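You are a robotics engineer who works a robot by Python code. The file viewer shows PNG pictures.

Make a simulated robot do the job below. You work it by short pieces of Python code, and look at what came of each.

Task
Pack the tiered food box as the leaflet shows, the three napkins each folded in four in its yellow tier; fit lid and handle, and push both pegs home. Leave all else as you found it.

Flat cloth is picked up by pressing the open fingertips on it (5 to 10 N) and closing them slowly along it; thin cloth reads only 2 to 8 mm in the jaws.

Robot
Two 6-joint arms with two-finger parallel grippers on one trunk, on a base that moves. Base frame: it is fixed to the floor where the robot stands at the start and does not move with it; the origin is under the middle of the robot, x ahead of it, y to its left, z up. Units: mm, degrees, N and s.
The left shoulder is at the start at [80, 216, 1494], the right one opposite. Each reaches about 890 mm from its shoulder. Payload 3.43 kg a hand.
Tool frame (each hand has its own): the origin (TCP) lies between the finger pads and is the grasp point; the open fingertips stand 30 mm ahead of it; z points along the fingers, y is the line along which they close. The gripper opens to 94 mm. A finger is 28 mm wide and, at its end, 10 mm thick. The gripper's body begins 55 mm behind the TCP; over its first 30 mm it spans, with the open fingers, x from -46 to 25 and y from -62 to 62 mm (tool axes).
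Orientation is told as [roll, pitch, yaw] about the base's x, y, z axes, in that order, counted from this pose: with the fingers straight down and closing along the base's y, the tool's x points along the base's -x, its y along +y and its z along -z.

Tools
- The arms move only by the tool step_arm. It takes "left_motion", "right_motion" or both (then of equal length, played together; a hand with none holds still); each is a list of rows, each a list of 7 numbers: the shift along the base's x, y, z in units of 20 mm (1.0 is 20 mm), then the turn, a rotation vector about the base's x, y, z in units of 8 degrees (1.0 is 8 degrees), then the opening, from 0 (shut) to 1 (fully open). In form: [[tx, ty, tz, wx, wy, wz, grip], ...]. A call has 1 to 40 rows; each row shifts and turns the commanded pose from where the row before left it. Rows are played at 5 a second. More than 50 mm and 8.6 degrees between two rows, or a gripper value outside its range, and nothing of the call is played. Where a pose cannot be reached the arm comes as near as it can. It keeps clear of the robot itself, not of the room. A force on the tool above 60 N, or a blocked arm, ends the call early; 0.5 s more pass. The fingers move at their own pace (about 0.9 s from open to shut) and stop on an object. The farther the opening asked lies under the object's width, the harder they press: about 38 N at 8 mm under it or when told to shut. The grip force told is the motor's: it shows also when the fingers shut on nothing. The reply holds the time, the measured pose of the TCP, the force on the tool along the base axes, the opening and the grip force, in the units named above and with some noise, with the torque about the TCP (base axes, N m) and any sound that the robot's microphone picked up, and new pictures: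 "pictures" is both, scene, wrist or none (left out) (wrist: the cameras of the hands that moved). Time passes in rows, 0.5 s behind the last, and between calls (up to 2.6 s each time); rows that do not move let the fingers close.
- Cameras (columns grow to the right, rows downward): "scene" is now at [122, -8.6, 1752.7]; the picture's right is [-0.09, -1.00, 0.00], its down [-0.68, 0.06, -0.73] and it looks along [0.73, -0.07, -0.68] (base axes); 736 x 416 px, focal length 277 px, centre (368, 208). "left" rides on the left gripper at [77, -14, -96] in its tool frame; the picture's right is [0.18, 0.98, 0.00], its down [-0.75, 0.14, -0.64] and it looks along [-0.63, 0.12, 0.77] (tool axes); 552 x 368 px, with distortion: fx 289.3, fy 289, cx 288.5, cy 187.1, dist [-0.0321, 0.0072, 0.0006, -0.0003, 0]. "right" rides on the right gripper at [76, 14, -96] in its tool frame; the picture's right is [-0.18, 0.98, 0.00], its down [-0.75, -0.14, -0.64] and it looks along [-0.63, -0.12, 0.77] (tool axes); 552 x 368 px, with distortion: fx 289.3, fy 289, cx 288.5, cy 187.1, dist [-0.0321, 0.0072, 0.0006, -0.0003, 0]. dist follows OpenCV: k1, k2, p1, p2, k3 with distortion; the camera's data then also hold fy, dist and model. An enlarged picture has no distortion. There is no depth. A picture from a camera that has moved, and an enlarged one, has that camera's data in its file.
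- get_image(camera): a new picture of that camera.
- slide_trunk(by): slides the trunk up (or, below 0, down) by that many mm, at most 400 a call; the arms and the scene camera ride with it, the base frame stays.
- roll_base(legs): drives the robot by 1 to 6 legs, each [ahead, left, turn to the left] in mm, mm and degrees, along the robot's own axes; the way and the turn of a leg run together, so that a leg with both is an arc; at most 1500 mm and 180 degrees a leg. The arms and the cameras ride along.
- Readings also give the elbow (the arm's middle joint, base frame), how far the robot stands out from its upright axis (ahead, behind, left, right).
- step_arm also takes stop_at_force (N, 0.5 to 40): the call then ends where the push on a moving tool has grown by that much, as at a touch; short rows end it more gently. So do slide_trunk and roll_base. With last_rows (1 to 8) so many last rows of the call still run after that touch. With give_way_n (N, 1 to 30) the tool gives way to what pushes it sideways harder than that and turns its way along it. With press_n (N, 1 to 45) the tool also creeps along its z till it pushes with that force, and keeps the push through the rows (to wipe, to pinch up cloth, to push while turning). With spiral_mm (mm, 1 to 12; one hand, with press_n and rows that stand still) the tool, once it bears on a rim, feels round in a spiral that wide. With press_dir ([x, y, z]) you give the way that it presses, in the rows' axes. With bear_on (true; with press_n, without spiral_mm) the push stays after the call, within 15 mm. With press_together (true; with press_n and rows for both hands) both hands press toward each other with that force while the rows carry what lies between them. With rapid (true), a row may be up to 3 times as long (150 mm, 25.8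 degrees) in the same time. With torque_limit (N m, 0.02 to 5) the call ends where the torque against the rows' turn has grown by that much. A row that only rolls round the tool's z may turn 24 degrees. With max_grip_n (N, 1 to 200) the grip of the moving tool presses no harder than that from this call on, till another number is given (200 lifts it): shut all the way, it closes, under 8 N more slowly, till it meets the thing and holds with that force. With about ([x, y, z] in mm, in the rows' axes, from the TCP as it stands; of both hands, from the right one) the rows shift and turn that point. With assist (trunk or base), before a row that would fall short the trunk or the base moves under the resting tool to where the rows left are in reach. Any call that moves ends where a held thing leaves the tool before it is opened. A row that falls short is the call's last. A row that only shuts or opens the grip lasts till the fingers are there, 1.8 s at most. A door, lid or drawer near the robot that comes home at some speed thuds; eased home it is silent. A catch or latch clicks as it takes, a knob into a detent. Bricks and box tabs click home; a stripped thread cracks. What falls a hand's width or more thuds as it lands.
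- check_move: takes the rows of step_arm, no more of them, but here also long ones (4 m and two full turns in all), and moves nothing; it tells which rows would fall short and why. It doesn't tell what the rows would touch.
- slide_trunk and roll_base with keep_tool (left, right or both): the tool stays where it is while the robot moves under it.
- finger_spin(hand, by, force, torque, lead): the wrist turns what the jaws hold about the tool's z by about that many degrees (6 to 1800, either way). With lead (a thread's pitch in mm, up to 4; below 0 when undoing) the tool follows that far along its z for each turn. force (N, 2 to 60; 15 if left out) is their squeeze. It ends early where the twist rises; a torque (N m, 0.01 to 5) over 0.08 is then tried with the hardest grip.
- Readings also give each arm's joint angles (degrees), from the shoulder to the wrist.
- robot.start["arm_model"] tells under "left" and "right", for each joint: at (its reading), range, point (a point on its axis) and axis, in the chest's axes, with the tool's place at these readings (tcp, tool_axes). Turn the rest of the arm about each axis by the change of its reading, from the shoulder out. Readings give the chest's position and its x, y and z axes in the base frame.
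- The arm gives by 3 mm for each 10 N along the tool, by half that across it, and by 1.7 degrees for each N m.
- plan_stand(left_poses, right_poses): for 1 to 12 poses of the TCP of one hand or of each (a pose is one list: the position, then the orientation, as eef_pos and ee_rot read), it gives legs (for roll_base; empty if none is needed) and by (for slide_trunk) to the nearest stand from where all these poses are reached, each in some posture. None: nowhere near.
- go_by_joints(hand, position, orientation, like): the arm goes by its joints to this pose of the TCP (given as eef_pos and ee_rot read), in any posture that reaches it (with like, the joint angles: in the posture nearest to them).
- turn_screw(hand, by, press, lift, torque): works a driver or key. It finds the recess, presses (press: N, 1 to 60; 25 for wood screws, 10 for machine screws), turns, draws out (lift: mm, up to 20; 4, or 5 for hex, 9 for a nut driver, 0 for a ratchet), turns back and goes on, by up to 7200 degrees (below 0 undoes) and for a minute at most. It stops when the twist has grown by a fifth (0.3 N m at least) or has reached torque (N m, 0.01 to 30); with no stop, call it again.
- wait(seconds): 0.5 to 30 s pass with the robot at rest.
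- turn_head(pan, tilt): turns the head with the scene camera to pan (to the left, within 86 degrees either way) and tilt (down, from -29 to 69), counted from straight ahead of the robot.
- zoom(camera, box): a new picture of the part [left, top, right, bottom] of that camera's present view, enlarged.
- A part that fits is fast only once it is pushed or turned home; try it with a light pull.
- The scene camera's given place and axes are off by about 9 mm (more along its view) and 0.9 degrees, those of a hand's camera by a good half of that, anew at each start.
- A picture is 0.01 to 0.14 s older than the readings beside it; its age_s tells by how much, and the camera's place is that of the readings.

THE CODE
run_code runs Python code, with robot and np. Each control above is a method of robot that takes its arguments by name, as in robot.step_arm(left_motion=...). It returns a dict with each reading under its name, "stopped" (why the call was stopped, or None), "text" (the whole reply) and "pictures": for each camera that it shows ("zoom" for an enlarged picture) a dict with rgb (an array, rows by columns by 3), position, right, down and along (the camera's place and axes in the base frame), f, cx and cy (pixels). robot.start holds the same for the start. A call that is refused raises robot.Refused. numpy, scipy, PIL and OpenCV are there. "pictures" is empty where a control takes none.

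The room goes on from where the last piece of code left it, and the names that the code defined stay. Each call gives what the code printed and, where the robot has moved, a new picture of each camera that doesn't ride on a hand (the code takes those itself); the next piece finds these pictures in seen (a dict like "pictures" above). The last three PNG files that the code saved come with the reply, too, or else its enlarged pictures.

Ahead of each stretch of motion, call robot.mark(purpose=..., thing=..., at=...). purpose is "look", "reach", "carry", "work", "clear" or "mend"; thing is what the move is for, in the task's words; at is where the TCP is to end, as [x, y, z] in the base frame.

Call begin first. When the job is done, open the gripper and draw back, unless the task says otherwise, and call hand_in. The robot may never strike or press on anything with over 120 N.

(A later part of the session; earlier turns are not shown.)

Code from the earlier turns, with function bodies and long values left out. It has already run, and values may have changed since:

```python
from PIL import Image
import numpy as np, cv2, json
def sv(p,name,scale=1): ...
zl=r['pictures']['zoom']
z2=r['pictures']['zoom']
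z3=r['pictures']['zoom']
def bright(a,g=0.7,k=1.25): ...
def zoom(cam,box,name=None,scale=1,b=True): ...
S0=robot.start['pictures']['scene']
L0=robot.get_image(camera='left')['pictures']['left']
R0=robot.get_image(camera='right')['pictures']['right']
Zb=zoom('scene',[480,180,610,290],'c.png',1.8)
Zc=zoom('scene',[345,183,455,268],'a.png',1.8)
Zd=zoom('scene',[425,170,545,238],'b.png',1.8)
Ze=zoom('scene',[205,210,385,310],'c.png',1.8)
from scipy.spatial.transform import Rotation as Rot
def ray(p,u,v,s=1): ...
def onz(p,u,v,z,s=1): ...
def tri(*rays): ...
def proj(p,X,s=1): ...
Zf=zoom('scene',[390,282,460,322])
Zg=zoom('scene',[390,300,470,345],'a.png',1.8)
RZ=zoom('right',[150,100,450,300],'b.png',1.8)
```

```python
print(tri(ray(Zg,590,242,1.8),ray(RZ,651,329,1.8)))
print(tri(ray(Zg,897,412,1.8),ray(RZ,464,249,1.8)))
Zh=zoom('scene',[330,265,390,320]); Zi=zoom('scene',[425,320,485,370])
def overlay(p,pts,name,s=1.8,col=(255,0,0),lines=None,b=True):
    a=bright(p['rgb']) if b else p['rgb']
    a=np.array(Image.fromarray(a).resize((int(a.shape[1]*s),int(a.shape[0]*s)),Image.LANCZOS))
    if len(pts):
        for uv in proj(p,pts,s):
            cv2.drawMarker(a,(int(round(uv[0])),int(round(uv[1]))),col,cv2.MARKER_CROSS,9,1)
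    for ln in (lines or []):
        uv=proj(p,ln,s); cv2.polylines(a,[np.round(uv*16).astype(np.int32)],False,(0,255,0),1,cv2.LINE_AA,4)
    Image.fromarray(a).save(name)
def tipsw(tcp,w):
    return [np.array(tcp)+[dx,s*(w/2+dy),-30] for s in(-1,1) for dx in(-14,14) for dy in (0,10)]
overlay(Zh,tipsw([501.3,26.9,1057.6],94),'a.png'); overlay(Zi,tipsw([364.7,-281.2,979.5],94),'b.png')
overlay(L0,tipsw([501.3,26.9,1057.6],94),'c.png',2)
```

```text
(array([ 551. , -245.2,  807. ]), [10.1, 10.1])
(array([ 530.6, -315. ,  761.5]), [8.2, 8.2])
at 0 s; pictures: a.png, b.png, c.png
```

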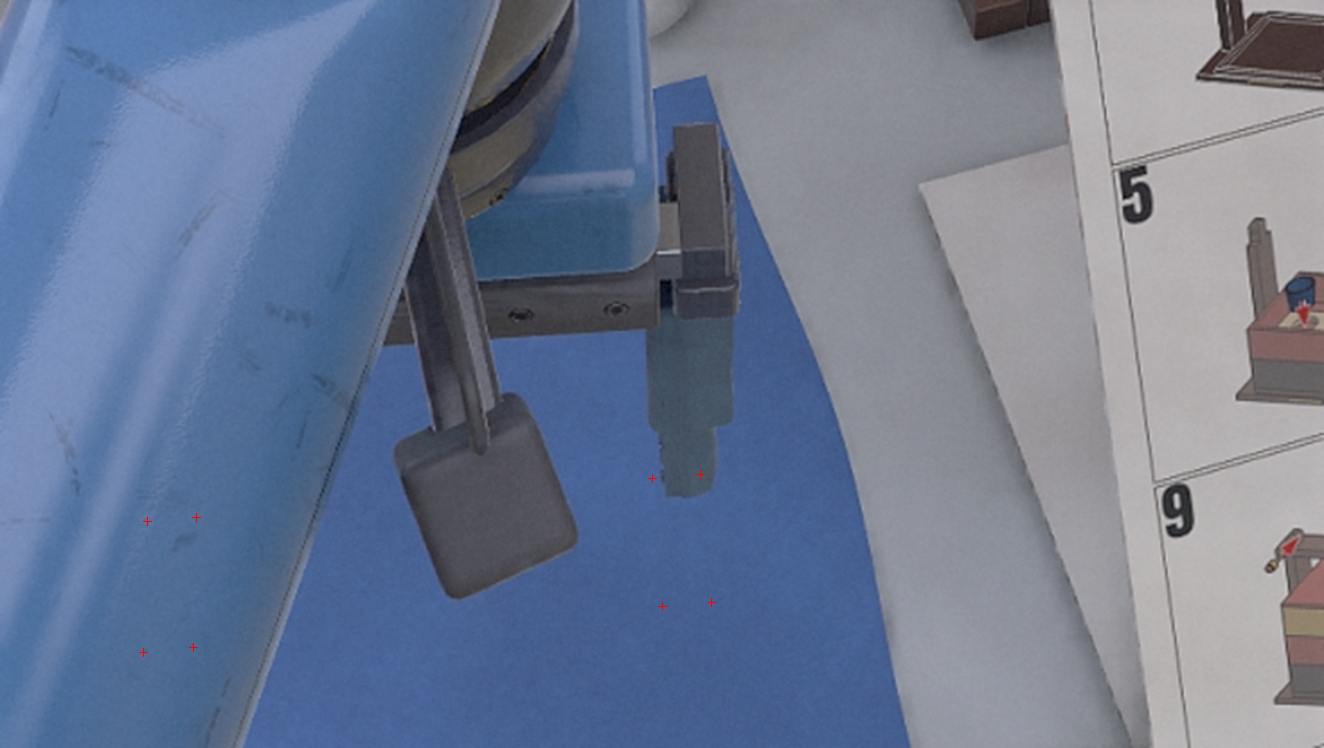

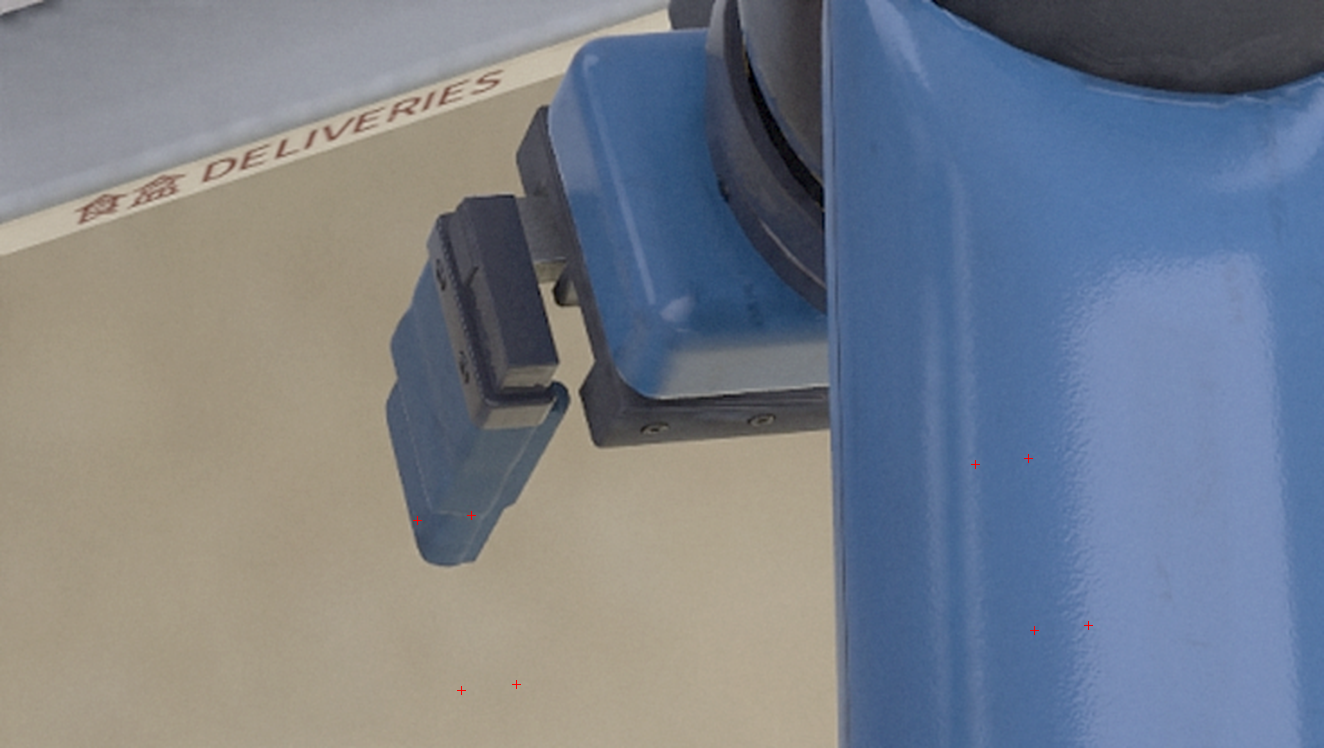

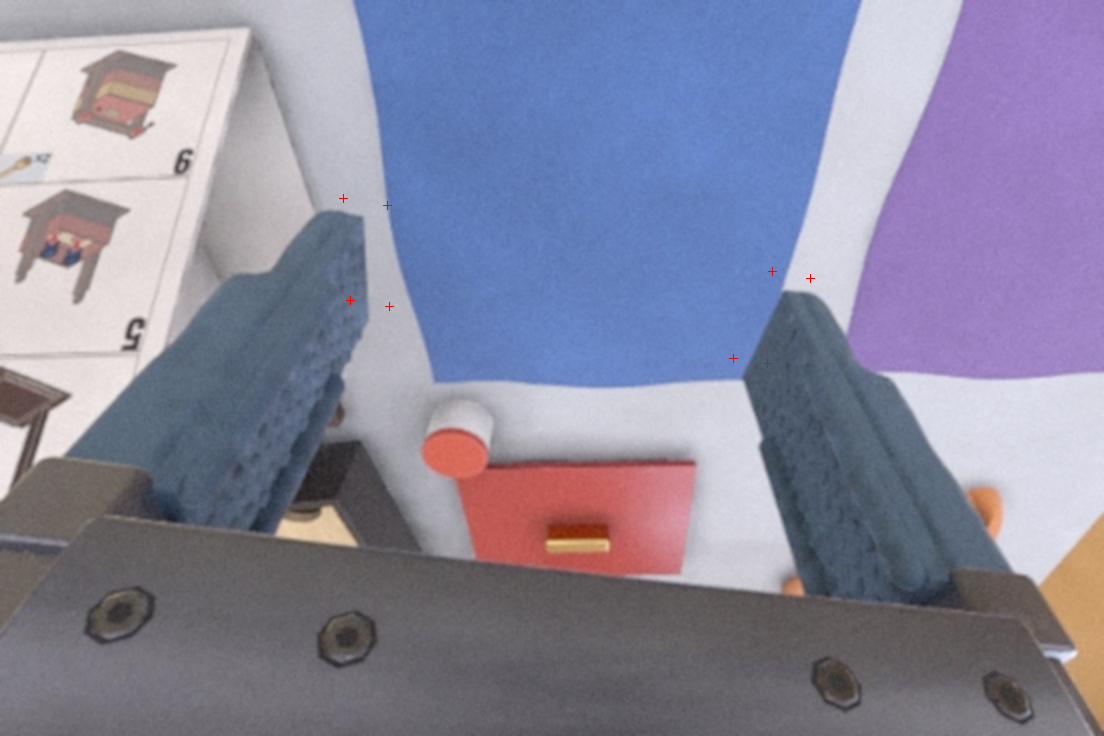

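```python
LZ=zoom('left',[140,70,440,270],'a.png',2.4)
RZ2=zoom('right',[150,60,450,260],'b.png',2.4)
LZ2=zoom('left',[0,0,240,200],'c.png',2.4)
print(LZ['rgb'].shape,RZ2['rgb'].shape,LZ2['rgb'].shape)
r=robot.start
print(r['text'])
```

```text
(372, 552, 3) (372, 552, 3) (372, 552, 3)
time_s: 0.0
left_eef_pos: [501.3, 26.9, 1057.6]
left_ee_rot: [0.0, 0.0, 0.0]
left_contact_force: [0.0, 0.0, 0.0]
left_ft_torque: [0.0, 0.0, 0.0]
left_grip_width: 94.0
left_grip_force: 0.1
left_joint angles: [-24.1, 19.7, 0.0, 94.8, 0.0, -114.4, 24.1]
left_elbow: [223.0, 152.0, 1165.0]
right_eef_pos: [364.7, -281.2, 979.5]
right_ee_rot: [0.0, 0.0, 0.0]
right_contact_force: [0.0, 0.0, 0.0]
right_ft_torque: [0.0, 0.0, 0.0]
right_grip_width: 94.0
right_grip_force: 0.1
right_joint angles: [13.0, -9.5, 0.0, 115.9, 0.0, -106.5, -13.0]
right_elbow: [58.0, -210.0, 1130.0]
trunk travel left (down, up): [-825.0, 15.0]
robot x, y, heading: [0.5, 1.7, 0.1]
stands out: [550.0, 330.0, 310.0, 340.0]
chest position: [0.3, -0.1, 1493.7]
chest axes: [[1.0, 0.0, -0.0002], [0.0, 1.0, 0.0], [0.0002, 0.0, 1.0]]
head pan, tilt: [-5.3, 43.2]
at 0 s; pictures: a.png, b.png, c.png
```

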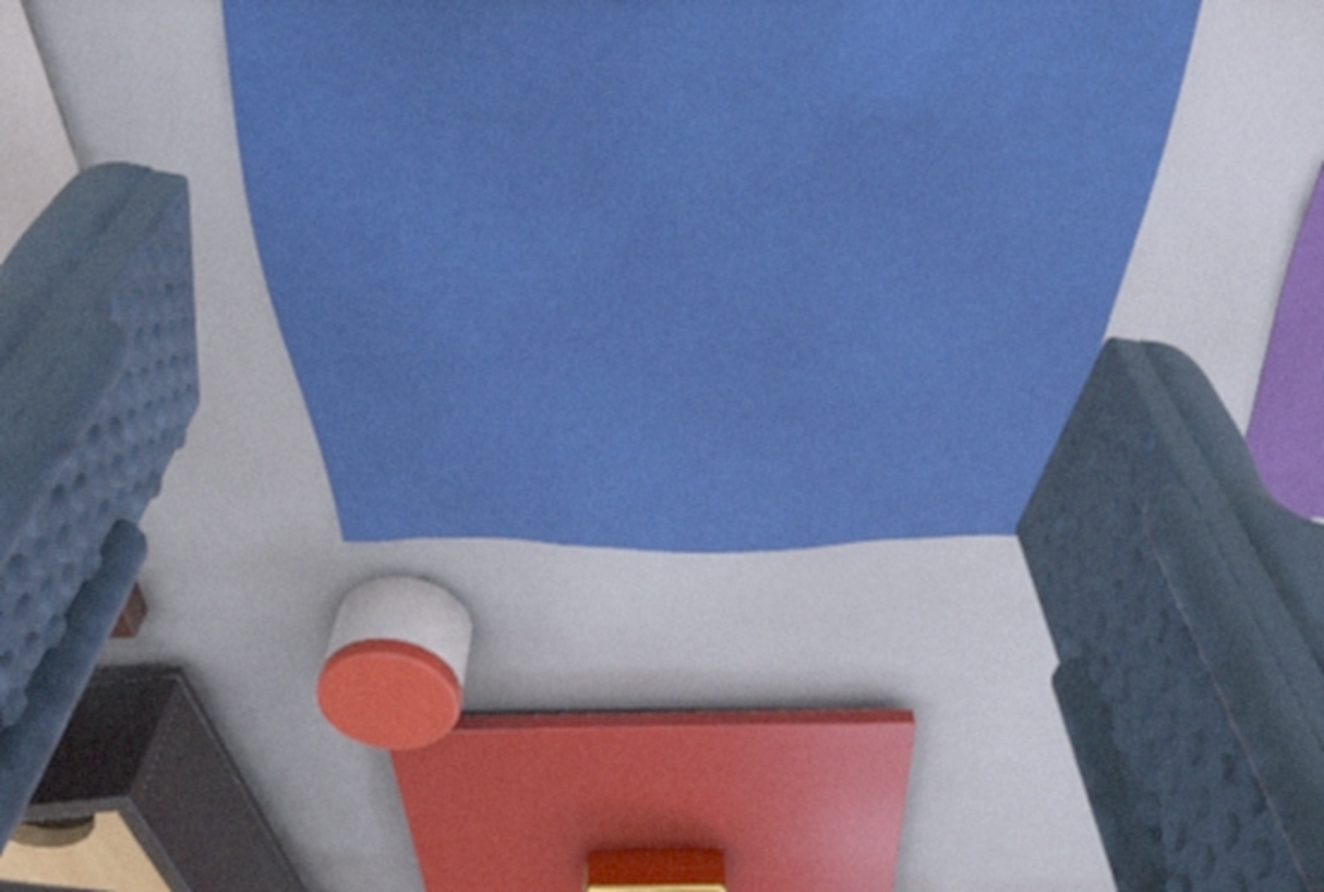

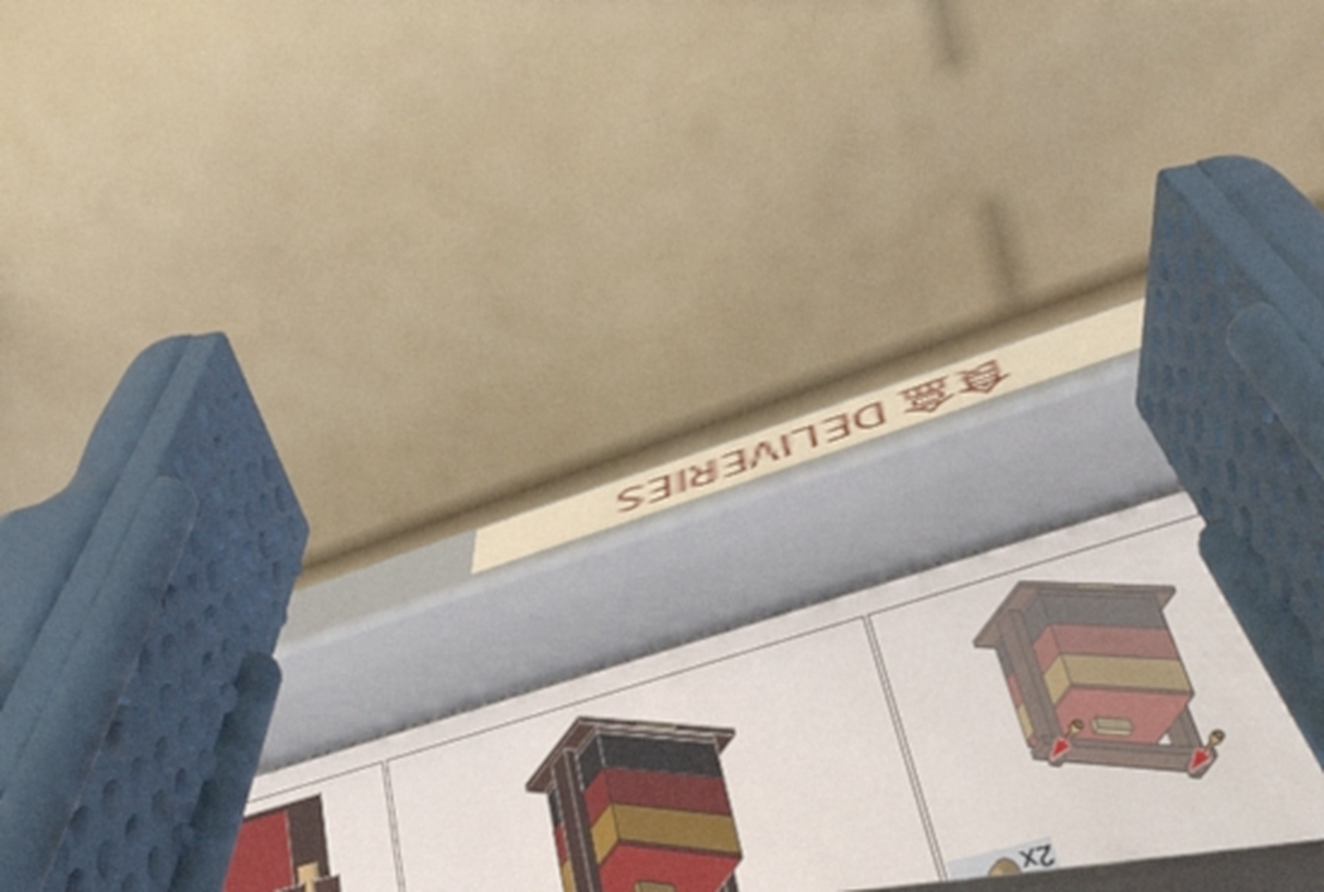

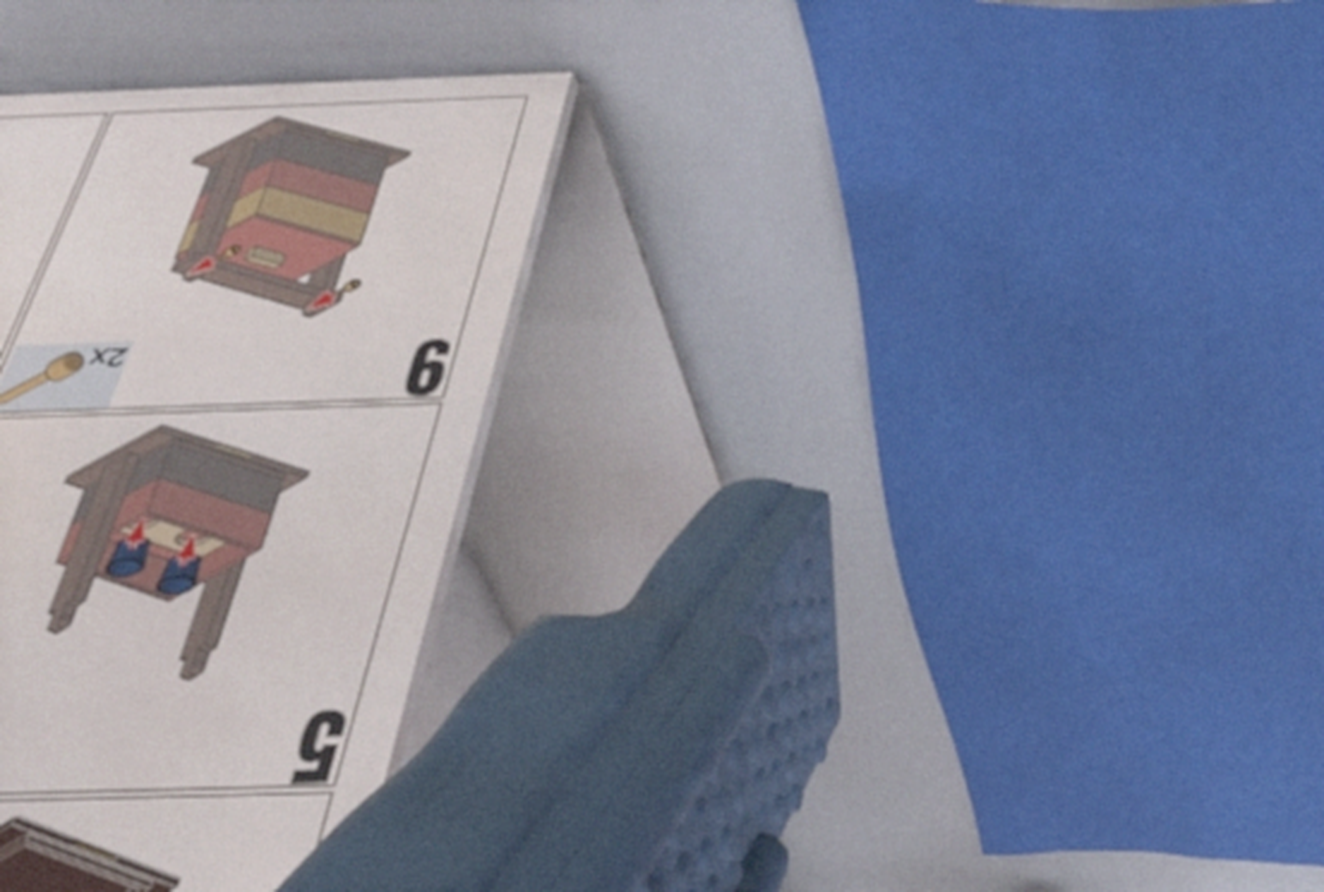

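```python
from scipy.optimize import least_squares
CAL={c:np.zeros(6) for c in('scene','left','right')}
def tag(p,c): p['cam']=c; return p
for p in (S0,zl,z2,z3,Zb,Zc,Zd,Ze,Zf,Zg,Zh,Zi): tag(p,'scene')
for p in (L0,LZ,LZ2): tag(p,'left')
for p in (R0,RZ,RZ2): tag(p,'right')
def cor(p,cal=None):
    c=(cal or CAL)[p['cam']]
    R=np.stack([p['right'],p['down'],p['along']],1).astype(float)
    U,_,Vt=np.linalg.svd(R); R=U@Vt
    q=dict(p); q['position']=np.array(p['position'])+R@c[:3]
    R2=R@Rot.from_rotvec(np.radians(c[3:])).as_matrix()
    q['right'],q['down'],q['along']=R2.T
    return q
_zoom=zoom
def zoom(cam,box,name=None,scale=1,b=True): return tag(_zoom(cam,box,name,scale,b),cam)
def img(cam): return tag(robot.get_image(camera=cam)['pictures'][cam],cam)
R_DOWN=np.diag([-1.,1,-1])
def rpy2R(rpy): return Rot.from_euler('xyz',rpy,degrees=True).as_matrix()@R_DOWN
def R2rpy(R): return Rot.from_matrix(R@R_DOWN.T).as_euler('xyz',degrees=True)
OBS={}  # name -> list of (pic,u,v,s)
def ob(n,p,u,v,s): OBS.setdefault(n,[]).append((p,u,v,s))
FING=[] # (pic,u,v,s,tcp,R,sx,sy,width)
tl=np.array([501.3,26.9,1057.6]); tr=np.array([364.7,-281.2,979.5])
for u,v,sx,sy in[(187,177,1,-1),(199,402,-1,-1),(1111,338,1,1),(1016,530,-1,1)]: FING.append((LZ,u,v,2.4,tl,R_DOWN,sx,sy,94))
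for u,v,sx,sy in[(224,332,1,-1),(309,530,-1,-1),(1159,170,1,1),(1137,408,-1,1)]: FING.append((RZ2,u,v,2.4,tr,R_DOWN,sx,sy,94))
FING.append((Zh,666,497,1.8,tl,R_DOWN,1,-1,94)); FING.append((Zi,475,562,1.8,tr,R_DOWN,1,1,94))
ob('blueFR',Zh,706,75,1.8); ob('blueFR',LZ,343,542,2.4)
ob('lidNL',Ze,751,403,1.8); ob('lidNL',LZ,914,723,2.4)
ob('blackNLb',Zc,451,629,1.8); ob('blackNLb',LZ,180,668,2.4)
ob('blackNLt',Zc,448,535,1.8); ob('blackNLt',LZ,132,795,2.4)
ob('leafBL',Zg,113,419,1.8); ob('leafBL',LZ2,571,72,2.4)
ob('p9BL',Zg,151,378,1.8); ob('p9BL',LZ2,526,97,2.4)
ob('p9BR',Zg,588,243,1.8); ob('p9BR',LZ2,107,115,2.4); ob('p9BR',RZ2,869,615,2.4)
ob('p9TL',Zh,1155,488,1.8); ob('p9TL',LZ2,441,398,2.4)
ob('p5TL',Zh,1113,170,1.8); ob('p5TL',LZ2,332,786,2.4)
ob('p9baseL',Zg,249,277,1.8); ob('p9baseL',LZ2,411,151,2.4); ob('p9baseL',RZ2,1175,587,2.4)
ob('p9baseR',Zg,413,284,1.8); ob('p9baseR',LZ2,279,116,2.4); ob('p9baseR',RZ2,1018,580,2.4)
ob('p10baseL',Zg,767,103,1.8); ob('p10baseL',RZ2,735,729,2.4)
ob('p10baseR',Zg,960,112,1.8); ob('p10baseR',RZ2,577,716,2.4)
ob('S',Zg,897,412,1.8); ob('S',RZ2,618,508,2.4)
ob('baseNR',Zb,795,541,1.8); ob('baseNR',R0,43,630,2)
ob('footNR',S0,517,341,1); ob('footNR',R0,290,240,2)
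ZCON={'blueFR':(1,1),'leafBL':(3,2),'blackNLb':(0,4)}  # height over the table, sigma
FLOOR=['footNR']
def bundle(verbose=True):
    global CAL,PTS,TZ,FG
    names=[n for n in OBS if len(OBS[n])>1]
    P0=np.array([tri(*[ray(cor(p),u,v,s) for p,u,v,s in OBS[n]])[0] for n in names])
    x0=np.r_[CAL['scene'],CAL['left'],CAL['right'],47,30,14,globals().get('TZ',790),P0.ravel()]
    def res(x,lab=None):
        cal={'scene':x[:6],'left':x[6:12],'right':x[12:18]}; hw,tz,hx,T=x[18:22]; P=x[22:].reshape(-1,3)
        out=[x[:3]/[5,5,9],x[3:6]/0.6,x[6:9]/[3,3,5],x[9:12]/0.35,x[12:15]/[3,3,5],x[15:18]/0.35,[(hw-47.5)/1.5,(tz-30)/1,(hx-14)/1]]
        cache={}
        def C(p):
            if id(p) not in cache: cache[id(p)]=cor(p,cal)
            return cache[id(p)]
        def e(p,X,u,v,s,sm):
            q=C(p); dist=np.linalg.norm(X-q['position']); d=(proj(q,X,s)[0]-[u,v])/s/q['f']*dist
            sig=np.hypot(sm,dist*np.hypot(0.0007,0.7/q['f']))
            return d,sig
        for p,u,v,s,t,R,sx,sy,w in FING:
            d,sig=e(p,t+R@[sx*hx,sy*(hw+w/2-47),tz],u,v,s,0.5 if p['cam']!='scene' else 1); out.append(d/sig)
            if lab is not None: lab.append(('fing',p['cam'],d))
        for n,X in zip(names,P):
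            for p,u,v,s in OBS[n]:
                d,sig=e(p,X,u,v,s,0.6); out.append(d/sig)
                if lab is not None: lab.append((n,p['cam'],d))
            if n in ZCON: out.append([(X[2]-T-ZCON[n][0])/ZCON[n][1]])
            if n in FLOOR: out.append([X[2]/10])
        if 'TZ_TOUCH' in globals(): out.append([(T-TZ_TOUCH)/0.7])
        return np.concatenate(out)
    s=least_squares(res,x0,loss='soft_l1',f_scale=2); x=s.x
    CAL={'scene':x[:6],'left':x[6:12],'right':x[12:18]}; FG=x[18:21]; TZ=x[21]; PTS=dict(zip(names,x[22:].reshape(-1,3)))
    sd=np.sqrt(np.diag(np.linalg.pinv(s.jac.T@s.jac)))
    if verbose:
        for i,c in enumerate(CAL): print(c,np.round(CAL[c],2).tolist(),'sd',np.round(sd[6*i:6*i+6],2).tolist())
        print('fing',FG,'table',round(TZ,1),'+-',round(sd[21],1),'cost',round(s.cost,1))
        lab=[]; res(x,lab); print([(n,c,d.round(1).tolist()) for n,c,d in lab if np.linalg.norm(d)>1.8])
bundle(); print(PTS)
```

```text
scene [3.75, 8.15, -14.4, -0.52, -0.42, -0.56] sd [3.55, 3.95, 3.73, 0.26, 0.21, 0.19]
left [0.95, -4.65, 8.22, 0.0, 0.03, -0.05] sd [0.7, 0.93, 2.04, 0.25, 0.24, 0.15]
right [-7.6, 1.27, 9.76, 0.34, -0.61, -0.25] sd [0.96, 0.98, 2.09, 0.26, 0.31, 0.2]
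fing [48.2 29.3 13.7] table 799.7 +- 4.3 cost 26.8
[('blackNLt', 'scene', [2.3, 0.9]), ('baseNR', 'right', [1.5, 1.1]), ('footNR', 'scene', [-14.6, -9.2]), ('footNR', 'right', [-5.4, -3.3])]
{'blueFR': array([739.9, -43.3, 800.6]), 'lidNL': array([776.4, 181. , 818.9]), 'blackNLb': array([ 815.6, -103.5,  802.1]), 'blackNLt': array([ 826.4, -104.5,  857.4]), 'leafBL': array([ 508.5, -144.8,  802.6]), 'p9BL': array([ 514.3, -153.5,  808. ]), 'p9BR': array([ 536. , -251.4,  808.2]), 'p9TL': array([ 555.8, -144.1,  884.7]), 'p5TL': array([ 598.3, -134.8,  961.8]), 'p9baseL': array([ 527.1, -174.9,  822. ]), 'p9baseR': array([ 529. , -211.3,  809.1]), 'p10baseL': array([ 555.2, -292.1,  825.9]), 'p10baseR': array([ 556.9, -338.1,  811.4]), 'S': array([ 507.3, -316.6,  779.1]), 'baseNR': array([ 714.5, -870.4,  819.8]), 'footNR': array([ 701.8, -967.5,   -1.4])}
at 0 s; pictures: none, as the robot has not moved
```

```python
def W(p,u,v,z,s=1.8): return onz(cor(p),u,v,z,s)
T=800
A=W(z3,143,400,T,1); B=W(z2,722,308,T,1); Cc=W(z2,429,29,T,1); D=W(z3,190,52,T,1)
print(A,B,Cc,D,np.linalg.norm(A-B),np.linalg.norm(B-Cc),np.linalg.norm(Cc-D),np.linalg.norm(A-D))
TH=np.degrees(np.arctan2((B-A)[0],-(B-A)[1])); print('heading',TH,np.degrees(np.arctan2((Cc-D)[0],-(Cc-D)[1])))
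# table frame: d = depth from the front edge, l = to the left of the table's middle
ED=np.array([np.cos(np.radians(TH)),np.sin(np.radians(TH)),0]); EL=np.array([-ED[1],ED[0],0]); O=(A+B)/2; O[2]=0
def t2w(d,l,z): return O+d*ED+l*EL+np.array([0,0,z])
def w2t(X): X=np.array(X,float)-O; return np.stack([X@ED,X@EL,X[...,2]],-1)
print('robot',w2t([0,0,0]))
def quad(name,p,pts,z,s=1.8):
    P=np.array([w2t(W(p,u,v,z,s)) for u,v in pts]); 
    e=np.roll(P,-1,0)-P
    print(name,'ctr',P.mean(0),'pts',P[:,:2].round(0).tolist(),'len',np.linalg.norm(e,axis=1),'ang',np.degrees(np.arctan2(e[:,1],e[:,0])))
    return P
quad('black',Zc,[(448,535),(774,437),(579,167),(285,253)],T+62)
quad('yellow',Zc,[(1000,341),(1236,156),(985,9),(740,171)],T+62)
quad('red',Zd,[(835,531),(1233,404),(950,166),(575,273)],T+62)
quad('purple',z3,[(175,368),(300,328),(339,176),(196,211)],T,1)
quad('blue',z3,[(403,293),(528,260),(490,139),(364,166)],T,1)
quad('lid',Ze,[(751,403),(1116,315),(1046,105),(711,178)],T+12)
quad('base',Zb,[(407,654),(796,536),(586,327)],T+12)
quad('rim',Zb,[(461,622),(750,531),(562,335)],T+18)
quad('pegs',Zc,[(456,91),(539,71)],T+70)
quad('cup',Zd,[(404,228),(370,630)],T+45)
quad('jar',Zd,[(640,560)],T+45); quad('jar2',Ze,[(1115,358)],T+45)
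quad('handle',Zc,[(484,655),(514,730)],T+12)
quad('orange',Ze,[(253,191),(515,165),(315,450),(207,462)],T+5)
quad('leafbot',zl,[(195,398),(563,286)],T,1)
def vert(p,b,t,z0,s=1.8):
    B_=W(p,*b,z0,s); o,d=ray(cor(p),*t,s); X,e=tri((B_,np.array([0,0,1.])),(o,d)); return w2t(X),e
print('post R shoulder',vert(Zb,(694,458),(909,149),T+12)); print('post L shoulder',vert(Zb,(386,541),(559,234),T+12))
print('tier h',vert(Zc,(976,427),(1000,341),T+3),vert(Zd,(537,376),(575,273),T+3))
# leaflet top: on its plane
n=np.cross(PTS['p9BR']-PTS['p9BL'],PTS['p5TL']-PTS['p9BL']); 
for uv in[(155,113),(557,18)]:
    o,d=ray(cor(zl),*uv); print('leaf top',w2t(o+d*((PTS['p9BL']-o)@n)/(d@n)))
```

```text
[324.6 497.  800. ] [  653.4 -1012.5   800. ] [1360.7 -870.4  800. ] [1033.6  661.2  800. ] 1544.905564623911 721.5034513007951 1566.0827642094391 727.7548962357923
heading 12.286981301708227 12.057111128116574
robot [-422.9  355.9    0. ]
black ctr [469.8   7.5 862. ] pts [[361.0, 81.0], [372.0, -89.0], [582.0, -66.0], [564.0, 104.0]] len [170.7 211.  171.2 204.8] ang [ -86.     6.4   96.1 -173.4]
yellow ctr [ 520.5 -281.2  862. ] pts [[399.0, -224.0], [487.0, -412.0], [642.0, -340.0], [554.0, -148.0]] len [207.8 171.1 211.  172.8] ang [ -64.8   25.   114.7 -153.9]
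red ctr [ 430.7 -602.5  862. ] pts [[337.0, -503.0], [353.0, -713.0], [524.0, -702.0], [508.0, -492.0]] len [210.5 172.  210.4 171.6] ang [ -85.7    3.8   94.4 -176.2]
purple ctr [160.2 618.1 800. ] pts [[30.0, 732.0], [32.0, 548.0], [288.0, 465.0], [291.0, 727.0]] len [184.9 268.9 262.1 261.3] ang [-89.6 -17.8  89.2 178.9]
blue ctr [160.3 278.6 800. ] pts [[36.0, 380.0], [27.0, 162.0], [283.0, 157.0], [296.0, 416.0]] len [218.8 256.6 259.1 261.8] ang [ -92.5   -1.1   87.2 -172.3]
lid ctr [465.9 262.7 812. ] pts [[380.0, 367.0], [380.0, 158.0], [552.0, 157.0], [552.0, 368.0]] len [209.  172.2 210.5 171.9] ang [ -90.    -0.3   90.1 -179.8]
base ctr [ 156.1 -564.1  812. ] pts [[95.0, -378.0], [97.0, -658.0], [276.0, -656.0]] len [279.9 179.5 331.9] ang [-89.6   0.6 123.1]
rim ctr [ 159.3 -558.3  818. ] pts [[102.0, -417.0], [105.0, -628.0], [271.0, -629.0]] len [210.5 165.9 271.6] ang [-89.   -0.5 128.7]
pegs ctr [654.2 -43.6 870. ] pts [[653.0, -19.0], [656.0, -69.0]] len [50.1 50.1] ang [-86.7  93.3]
cup ctr [ 465.5 -377.   845. ] pts [[575.0, -449.0], [356.0, -305.0]] len [262.1 262.1] ang [146.5 -33.5]
jar ctr [ 358.6 -431.5  845. ] pts [[359.0, -431.0]] len [0.] ang [0.]
jar2 ctr [327.5 172.1 845. ] pts [[327.0, 172.0]] len [0.] ang [0.]
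handle ctr [303.1  73.6 812. ] pts [[325.0, 74.0], [281.0, 74.0]] len [43.8 43.8] ang [179.7  -0.3]
orange ctr [521.9 593.9 805. ] pts [[628.0, 638.0], [604.0, 483.0], [423.0, 600.0], [432.0, 656.0]] len [156.4 215.2  56.7 197.3] ang [-99.  147.2  80.9  -5.2]
leafbot ctr [  44.3 -106.3  800. ] pts [[45.0, 105.0], [44.0, -317.0]] len [421.8 421.8] ang [-90.2  89.8]
post R shoulder (array([ 165.6, -642.2, 1074.1]), [1.8, 1.8])
post L shoulder (array([ 166.6, -416. , 1074.8]), [0.7, 0.7])
tier h (array([ 394.1, -220.1,  868.2]), [0.5, 0.5]) (array([ 505.1, -488.4,  865.7]), [0.1, 0.1])
leaf top [ 192.5  107.  1068.4]
leaf top [ 192.2 -314.6 1066.2]
at 0 s; pictures: none, as the robot has not moved
```

```python
print('wall',w2t(W(Zb,850,255,0)),w2t(W(Zb,1230,160,0)),'other table leg',w2t(W(Zb,925,392,0)))
def pose(d,l,z,yaw=0,pitch=0):
    R=Rot.from_euler('z',TH+yaw,degrees=True).as_matrix()@Rot.from_euler('y',-pitch,degrees=True).as_matrix()@R_DOWN
    return list(map(float,np.r_[t2w(d,l,z),R2rpy(R)]))
def ps(**k):
    r=robot.plan_stand(**k); 
    legs=r.get('legs'); out=r['text']
    if legs:
        x=np.zeros(2);h=0
        for a,b,t in legs:
            x=x+np.array([[np.cos(h),-np.sin(h)],[np.sin(h),np.cos(h)]])@[a,b]; h+=np.radians(t)
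        out+=' -> %s head %.0f'%(w2t([x[0],x[1],0]),np.degrees(h)-TH)
    print(out)
    return r
r=ps(right_poses=[pose(654,-44,870,0,0)])
r=ps(left_poses=[pose(654,-44,870,0,0)])
r=ps(right_poses=[pose(654,-44,870,0,45)])
r=ps(right_poses=[pose(575,-449,845,0,0)])
r=ps(right_poses=[pose(462,92,855,90,0)])
r=ps(right_poses=[pose(700,-44,870,0,0)])
print(r.keys())
```

```text
wall [  796.3 -1916.5     0. ] [  791.8 -2563.8     0. ] other table leg [  583.4 -1817.5     0. ]
legs: [[300.0, -150.0, 0.0], [0.0, 0.0, 60.0]]
by: -300.0 -> [-161.7  145.5    0. ] head 48
legs: [[300.0, -150.0, 0.0], [0.0, 0.0, -60.0]]
by: -300.0 -> [-161.7  145.5    0. ] head -72
legs: [[300.0, -75.0, 0.0], [0.0, 0.0, 30.0]]
by: -300.0 -> [-145.8  218.8    0. ] head 18
legs: [[375.0, -375.0, 0.0], [0.0, 0.0, 30.0]]
by: -300.0 -> [-136.3  -90.3    0. ] head 18
legs: [[300.0, 75.0, 0.0], [0.0, 0.0, 15.0]]
by: -200.0 -> [-113.9  365.3    0. ] head 3
legs: None
by: None
dict_keys(['stopped', 'text', 'legs', 'by', 'pictures'])
at 0 s; pictures: scene
```

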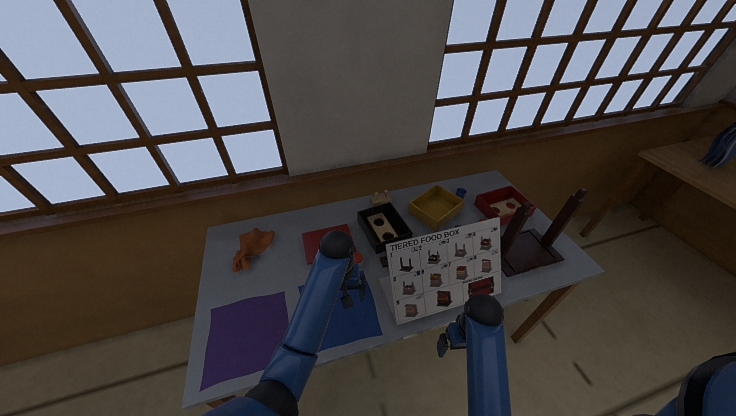

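```python
AM=robot.start['arm_model']
def rotm(a,deg):
    a=np.array(a,float); n=np.linalg.norm(a)
    if n<1e-9: return np.eye(3)
    a=a/n; t=np.radians(deg); K=np.array([[0,-a[2],a[1]],[a[2],0,-a[0]],[-a[1],a[0],0]])
    return np.eye(3)+np.sin(t)*K+(1-np.cos(t))*K@K
def fk(h,q):
    m=AM[h]; R=np.eye(3); t=np.zeros(3); pts=[]; axs=[]
    for i in range(7):
        p=np.array(m['point'][i]); pts.append(R@p+t); axs.append(R@np.array(m['axis'][i]))
        Ri=rotm(m['axis'][i],q[i]-m['at'][i]); t=R@(p-Ri@p)+t; R=R@Ri
    return R@np.array(m['tcp'])+t, R@np.array(m['tool_axes']).T, np.array(pts), np.array(axs)
for h in AM:
    p,R,pts,axs=fk(h,np.zeros(7)); print(h,p,'\n',R.round(2).tolist(),'\n',pts,'\n',axs)
```

```text
left [  80.1  215.6 -884.8] 
 [[-1.0, 0.0, 0.0], [0.0, 1.0, -0.0], [-0.0, -0.0, -1.0]] 
 [[  79.7  215.7  102.1]
 [  79.7  215.7    0.2]
 [  79.8  215.7 -108.6]
 [ 116.9  215.7 -362.3]
 [  79.9  215.7 -463.9]
 [  80.   215.7 -679.8]
 [  80.   215.6 -749.8]] 
 [[-0.  0.  1.]
 [-0. -1.  0.]
 [ 0.  0.  0.]
 [-0. -1.  0.]
 [-0.  0.  1.]
 [-0. -1.  0.]
 [-0.  0.  1.]]
right [  79.9 -215.6 -884.8] 
 [[-1.0, -0.0, 0.0], [-0.0, 1.0, -0.0], [-0.0, -0.0, -1.0]] 
 [[  79.7 -215.6  102.1]
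 [  79.7 -215.6    0.2]
 [  79.7 -215.6 -108.5]
 [ 116.8 -215.6 -362.2]
 [  79.8 -215.6 -463.8]
 [  79.9 -215.5 -679.8]
 [  79.8 -215.6 -749.8]] 
 [[ 0.  0. -1.]
 [ 0. -1.  0.]
 [ 0.  0.  0.]
 [ 0. -1.  0.]
 [ 0. -0. -1.]
 [ 0. -1.  0.]
 [ 0. -0. -1.]]
at 0 s; pictures: none, as the robot has not moved
```

```python
def Rz(a): return rotm([0,0,1],a)
def Ry(a): return rotm([0,1,0],a)
def Rx(a): return rotm([1,0,0],a)
L1=np.hypot(37,362.5); L2=np.hypot(37,317.5); A1=np.degrees(np.arctan2(37,362.5)); A2=np.degrees(np.arctan2(37,317.5))
def ik(h,stand,P,R,flip=None):
    """all in table frame; stand=(d,l,heading,shoulder z). returns list of (q, margin, geometry)"""
    sg=1 if h=='left' else -1
    Rb=Rz(stand[2]); S=np.array([stand[0],stand[1],stand[3]])+Rb@[79.8,sg*215.6,0]
    Wr=np.array(P,float)-205*R[:,2]; v=Rb.T@(Wr-S); r=np.hypot(v[0],v[1]); Dd=np.linalg.norm(v)
    if Dd>L1+L2-3 or Dd<60: return []
    az=np.degrees(np.arctan2(v[1],v[0])); th=np.degrees(np.arctan2(r,-v[2]))
    a=np.degrees(np.arccos((L1**2+Dd**2-L2**2)/(2*L1*Dd))); b=np.degrees(np.arccos((L2**2+Dd**2-L1**2)/(2*L2*Dd)))
    j2=th-a-A1; j24=th+b+A2; j4=j24-j2
    Ru=Rb@Rz(az)@Ry(-j2); Rf=Rb@Rz(az)@Ry(-j24)
    M=Rf.T@R@R_DOWN.T
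    out=[]
    for s6 in(-1,1):
        be=s6*np.degrees(np.arccos(np.clip(M[2,2],-1,1)))  # j6
        sb=np.sin(np.radians(-be))
        if abs(sb)<1e-6: continue
        al=np.degrees(np.arctan2(M[1,2]/sb,M[0,2]/sb)); ga=np.degrees(np.arctan2(M[2,1]/sb,-M[2,0]/sb))
        q=np.array([sg*az,j2,0,j4,sg*al,be,sg*ga])
        rg=np.array(AM[h]['range']); mg=np.minimum(q-rg[:,0],rg[:,1]-q); mg[2]=99
        out.append((q,mg.min(),dict(S=S,U=S+Ru@[0,0,-330],E=S+Ru@[37,0,-362.5],F=Wr+Rf@[0,0,300],W=Wr,D=Dd)))
    return out
def box(c,half,R=np.eye(3)): return (np.array(c,float),np.array(half,float),R)
OB={'leaf':box((120,-105,934),(3,212,155),Ry(29)),'leafback':box((190,-105,900),(45,212,100)),
    'postL':box((186,-402,955),(21,11,157)),'postR':box((186,-638,955),(21,11,157)),'table':box((360,0,780),(362,780,20)),'wall':box((850,0,1000),(50,3000,1000))}
def dbox(pts,b):
    q=np.abs((pts-b[0])@b[2])-b[1]
    return np.linalg.norm(np.maximum(q,0),axis=1)+np.minimum(q.max(1),0)
def grid(xs,ys,zs): return np.array([[x,y,z] for x in xs for y in ys for z in zs],float)
def handpts(h,w=94):
    sg=-1 if h=='left' else 1
    yb=max(50,w/2+15)
    P=[grid([-46,-10,25],[-yb,-25,0,25,yb],[-55,-85]),grid([-46,25],[-50,0,50],[-110,-130]),grid([-14,14],[-w/2-18,w/2+18],[-50,-20,0])]
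    P=np.vstack(P); rad=np.zeros(len(P))
    P=np.vstack([P,[[80,sg*14,-102],[60,sg*8,-130],[0,0,-150],[0,0,-175],[0,0,-205]]]); rad=np.r_[rad,24,12,42,42,45]
    return P,rad
def clear(h,g,P,R,obs,w=94,hand=True):
    t=np.linspace(0,1,12)[:,None]
    pts=np.vstack([g['S']+(g['U']-g['S'])*t,g['F']+(g['W']-g['F'])*t,[g['E']]]); rad=np.r_[np.full(12,58),np.interp(t[:,0],[0,.35,1],[54,48,38]),58]
    if hand:
        hp,hr=handpts(h,w); pts=np.vstack([pts,hp@R.T+P]); rad=np.r_[rad,hr]
    c={k:float((dbox(pts,b)-rad).min()) for k,b in obs.items()}
    k=min(c,key=c.get); return c[k],k
def TR(yaw=0,pitch=0,roll=0):
    "tool rotation in table frame: fingers down, turned by yaw about z, then leaned: pitch>0 points the fingers into the table's depth, roll>0 points them to the left"
    return Rx(roll)@Ry(-pitch)@Rz(yaw)@R_DOWN
def ev(h,stand,P,R,obs=None,w=94):
    s=[x for x in ik(h,stand,P,R) if x[1]>0]
    if not s: return None
    q,m,g=max(s,key=lambda x:x[1]); c,k=clear(h,g,np.array(P,float),R,OB if obs is None else obs,w)
    return dict(q=q.round(0).tolist(),m=round(m),c=round(c),k=k,D=round(g['D']))
st0=(*w2t([0,0,0])[:2],-TH,1493.7)
print(ev('left',st0,w2t([501.3,26.9,1057.6]),Rz(-TH)@R_DOWN)); print(ev('right',st0,w2t([364.7,-281.2,979.5]),Rz(-TH)@R_DOWN))
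import itertools
def search(h,poses,ds=(-150,),ls=range(-450,501,50),hs=(0,),zs=range(1200,1501,50),n=5,w=94,obs=None):
    out=[]
    for st in itertools.product(ds,ls,hs,zs):
        e=[]
        for P,R in poses:
            x=ev(h,st,P,R,obs,w)
            if x is None: break
            e.append(x)
        else:
            out.append((min(min(x['c'] for x in e),3*min(x['m'] for x in e),2*min(684-x['D'] for x in e)+5),st,[(x['c'],x['k'],x['m'],x['D']) for x in e]))
    out.sort(key=lambda x:-x[0])
    for o in out[:n]: print('  ',o)
    return out
for h in('left','right'):
    print(h,'black left wall'); search(h,[((462,92,850),TR(6.4))],n=3)
    print(h,'yellow front wall'); search(h,[((447,-316,850),TR(25+90))],n=3)
    print(h,'handle'); search(h,[((303,-70,830),TR(90))],hs=(-60,-30,0,30,60),n=3)
    print(h,'peg 45'); search(h,[((654,-44,870),TR(0,45))],hs=(-60,-30,0,30,60),n=3)
```

```text
{'q': [-24.0, 20.0, 0.0, 95.0, 0.0, -114.0, 24.0], 'm': 1, 'c': 138, 'k': 'leafback', 'D': 516}
{'q': [13.0, -9.0, 0.0, 116.0, -0.0, -106.0, -13.0], 'm': 9, 'c': 204, 'k': 'table', 'D': 426}
left black left wall
   (50, (-150, 200, 0, 1250), [(50, 'table', 17, 653)])
   (49, (-150, 150, 0, 1300), [(49, 'leafback', 20, 647)])
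   (41, (-150, 250, 0, 1200), [(50, 'table', 17, 666)])
left yellow front wall
   (21, (-150, -350, 0, 1450), [(24, 'leaf', 28, 676)])
   (2, (-150, -400, 0, 1450), [(2, 'leaf', 38, 664)])
   (-9, (-150, -450, 0, 1450), [(-9, 'leaf', 38, 656)])
left handle
   (-6, (-150, 300, -60, 1500), [(-6, 'leaf', 21, 659)])
   (-11, (-150, 450, -60, 1350), [(-11, 'leaf', 14, 680)])
   (-12, (-150, 400, -60, 1350), [(-12, 'leaf', 16, 640)])
left peg 45
   (37, (-150, 50, -60, 1500), [(37, 'leaf', 39, 663)])
   (37, (-150, 300, -60, 1350), [(42, 'leafback', 36, 668)])
   (35, (-150, -350, -60, 1450), [(37, 'leaf', 15, 669)])
right black left wall
   (30, (-150, 500, 0, 1400), [(30, 'leaf', 34, 663)])
   (27, (-150, 500, 0, 1350), [(27, 'leaf', 23, 638)])
   (18, (-150, 400, 0, 1450), [(18, 'leaf', 34, 669)])
right yellow front wall
   (11, (-150, 100, 0, 1450), [(40, 'leaf', 21, 681)])
   (8, (-150, 50, 0, 1450), [(8, 'leaf', 35, 668)])
   (4, (-150, -450, 0, 1250), [(4, 'postL', 17, 654)])
right handle
   (0, (-150, -450, 60, 1500), [(0, 'leaf', 37, 665)])
   (-15, (-150, -300, 30, 1500), [(-15, 'leaf', 42, 659)])
   (-17, (-150, 450, 30, 1500), [(-17, 'leaf', 23, 657)])
right peg 45
   (41, (-150, -150, 60, 1500), [(42, 'leaf', 37, 666)])
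   (37, (-150, 150, 60, 1500), [(47, 'leaf', 27, 668)])
   (29, (-150, 250, 60, 1450), [(29, 'leaf', 16, 664)])
at 0 s; pictures: none, as the robot has not moved
```

```python
robot.mark(purpose='look',thing='the floor under the table and the base',at=[501,27,1058])
r=robot.turn_head(pan=0,tilt=69); S1=tag(r['pictures']['scene'],'scene')
print(r['text']); print({k:v for k,v in S1.items() if k!='rgb'})
Image.fromarray(bright(S1['rgb'])).resize((1472,832),Image.LANCZOS).save('a.png')
```

```text
time_s: 1.3
left_eef_pos: [501.2, 26.9, 1057.7]
left_ee_rot: [0.0, 0.0, 0.0]
left_contact_force: [0.2, 0.1, -0.3]
left_ft_torque: [-0.01, 0.01, 0.0]
left_grip_width: 94.0
left_grip_force: 0.1
left_joint angles: [-24.1, 19.7, 0.0, 94.8, 0.0, -114.4, 24.1]
left_elbow: [223.0, 152.0, 1165.0]
right_eef_pos: [364.6, -281.2, 979.5]
right_ee_rot: [0.0, 0.0, 0.0]
right_contact_force: [0.0, 0.1, 0.0]
right_ft_torque: [0.02, -0.04, 0.02]
right_grip_width: 94.0
right_grip_force: 0.0
right_joint angles: [13.0, -9.5, 0.0, 115.9, 0.0, -106.5, -13.0]
right_elbow: [58.0, -210.0, 1130.0]
trunk travel left (down, up): [-825.0, 15.0]
robot x, y, heading: [0.5, 1.7, 0.1]
stands out: [550.0, 330.0, 310.0, 340.0]
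chest position: [0.1, -0.1, 1493.7]
chest axes: [[1.0, 0.0, -0.0001], [0.0, 1.0, 0.0], [0.0001, 0.0, 1.0]]
head pan, tilt: [-0.1, 68.8]
{'position': array([  90.6,   -0.2, 1718.1]), 'right': array([-0., -1.,  0.]), 'down': array([-0.9,  0. , -0.4]), 'along': array([ 0.4, -0. , -0.9]), 'f': 277.3, 'cx': 368.0, 'cy': 208.0, 'age_s': 0.026, 'cam': 'scene'}
at 1 s; pictures: scene, a.png
```

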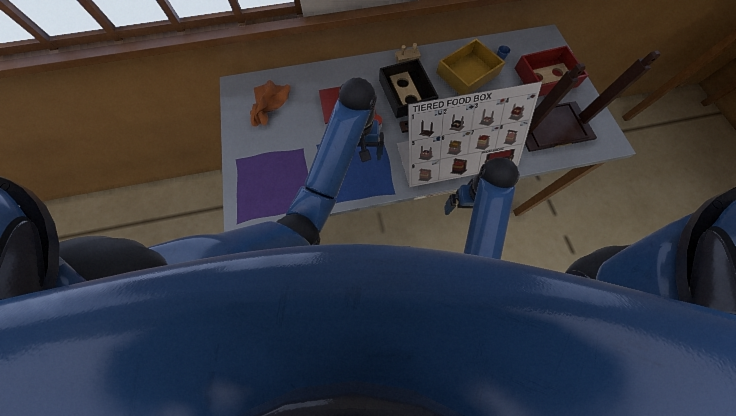

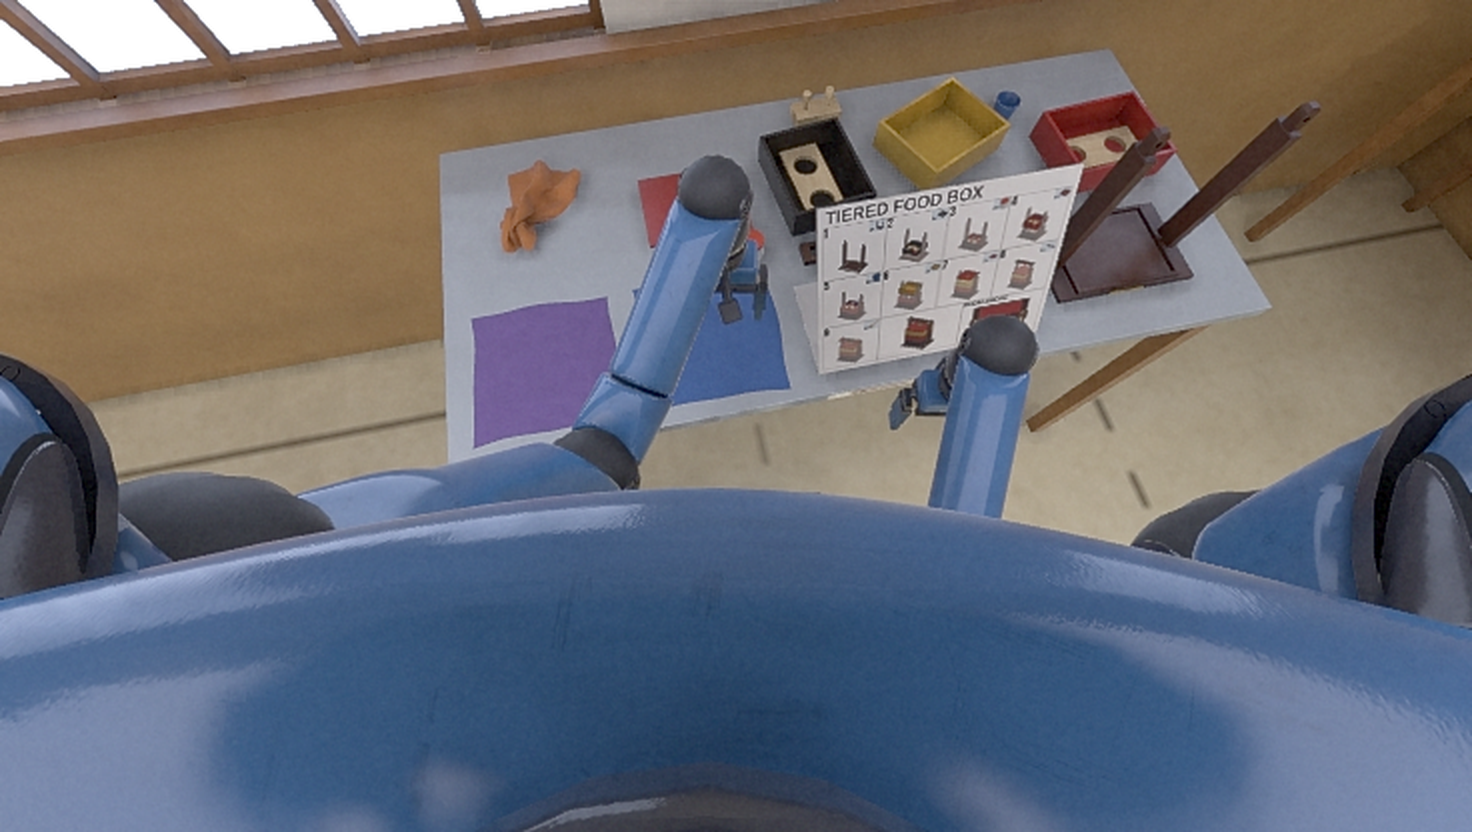

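```python
print('leg',w2t(PTS['footNR']),w2t(W(S1,1030,431,0,2)))
def ps2(**k):
    r=robot.plan_stand(**k); legs=r.get('legs')
    if legs is None: return None
    x=np.zeros(2);h=0
    for a,b,t in legs:
        x=x+np.array([[np.cos(h),-np.sin(h)],[np.sin(h),np.cos(h)]])@[a,b]; h+=np.radians(t)
    return (*w2t([x[0],x[1],0])[:2].round(0).tolist(),round(np.degrees(h)-TH),r['by'])
for d,l in[(350,-600),(450,-600),(550,-600),(450,-750),(550,-750),(600,-750),(450,-900),(550,-900),(350,-1000),(450,-1000),(350,-1100),(500,700),(600,700),(550,900),(450,1000)]:
    print((d,l),'L',ps2(left_poses=[pose(d,l,850)]),'R',ps2(right_poses=[pose(d,l,850)]))
print(ps2(left_poses=[pose(345,-608,850,90),pose(101,-520,860,90)],right_poses=[pose(359,-431,830,0),pose(186,-480,850,0)]))
print(ps2(left_poses=[pose(400,-400,850,0)],right_poses=[pose(400,-900,830,0)]))
print(ps2(left_poses=[pose(450,-300,850,0)],right_poses=[pose(450,-750,830,0)]))
print(ps2(left_poses=[pose(350,-400,850,0)],right_poses=[pose(350,-1000,830,0)]))
```

```text
leg [  56.9 -738.8   -1.4] [  45.2 -726.6    0. ]
(350, -600) L (-216.0, -457.0, -27, -200.0) R (-136.0, -90.0, 3, -200.0)
(450, -600) L (-184.0, -310.0, -72, -200.0) R (-111.0, -326.0, 3, -200.0)
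(550, -600) L (274.0, -1024.0, -12, 0.0) R (-127.0, -399.0, 3, -300.0)
(450, -750) L (-232.0, -530.0, -72, -200.0) R (-127.0, -399.0, 3, -200.0)
(550, -750) L (364.0, -967.0, 3, 0.0) R (-111.0, -326.0, 3, -300.0)
(600, -750) L (364.0, -967.0, 3, 0.0) R (364.0, -967.0, 48, 0.0)
(450, -900) L (274.0, -1024.0, -27, 0.0) R (-111.0, -326.0, 3, -300.0)
(550, -900) L (274.0, -1024.0, -12, 0.0) R (364.0, -967.0, 18, 0.0)
(350, -1000) L (-312.0, -896.0, -42, -200.0) R (-127.0, -399.0, -12, -300.0)
(450, -1000) L (-296.0, -823.0, -72, -200.0) R (-127.0, -399.0, 3, -300.0)
(350, -1100) L (-296.0, -823.0, -72, -200.0) R (-296.0, -823.0, 18, -200.0)
(500, 700) L (-171.0, 455.0, -42, -200.0) R (323.0, 961.0, -12, 0.0)
(600, 700) L (-171.0, 455.0, -42, -300.0) R (323.0, 961.0, -12, 0.0)
(550, 900) L (323.0, 961.0, -12, 0.0) R (323.0, 961.0, -12, 0.0)
(450, 1000) L (266.0, 1050.0, -27, 0.0) R (298.0, 1197.0, -12, 0.0)
None
(-127.0, -399.0, 3, -200.0)
(-127.0, -399.0, 3, -200.0)
(-127.0, -399.0, 3, -200.0)
at 1 s; pictures: scene
```

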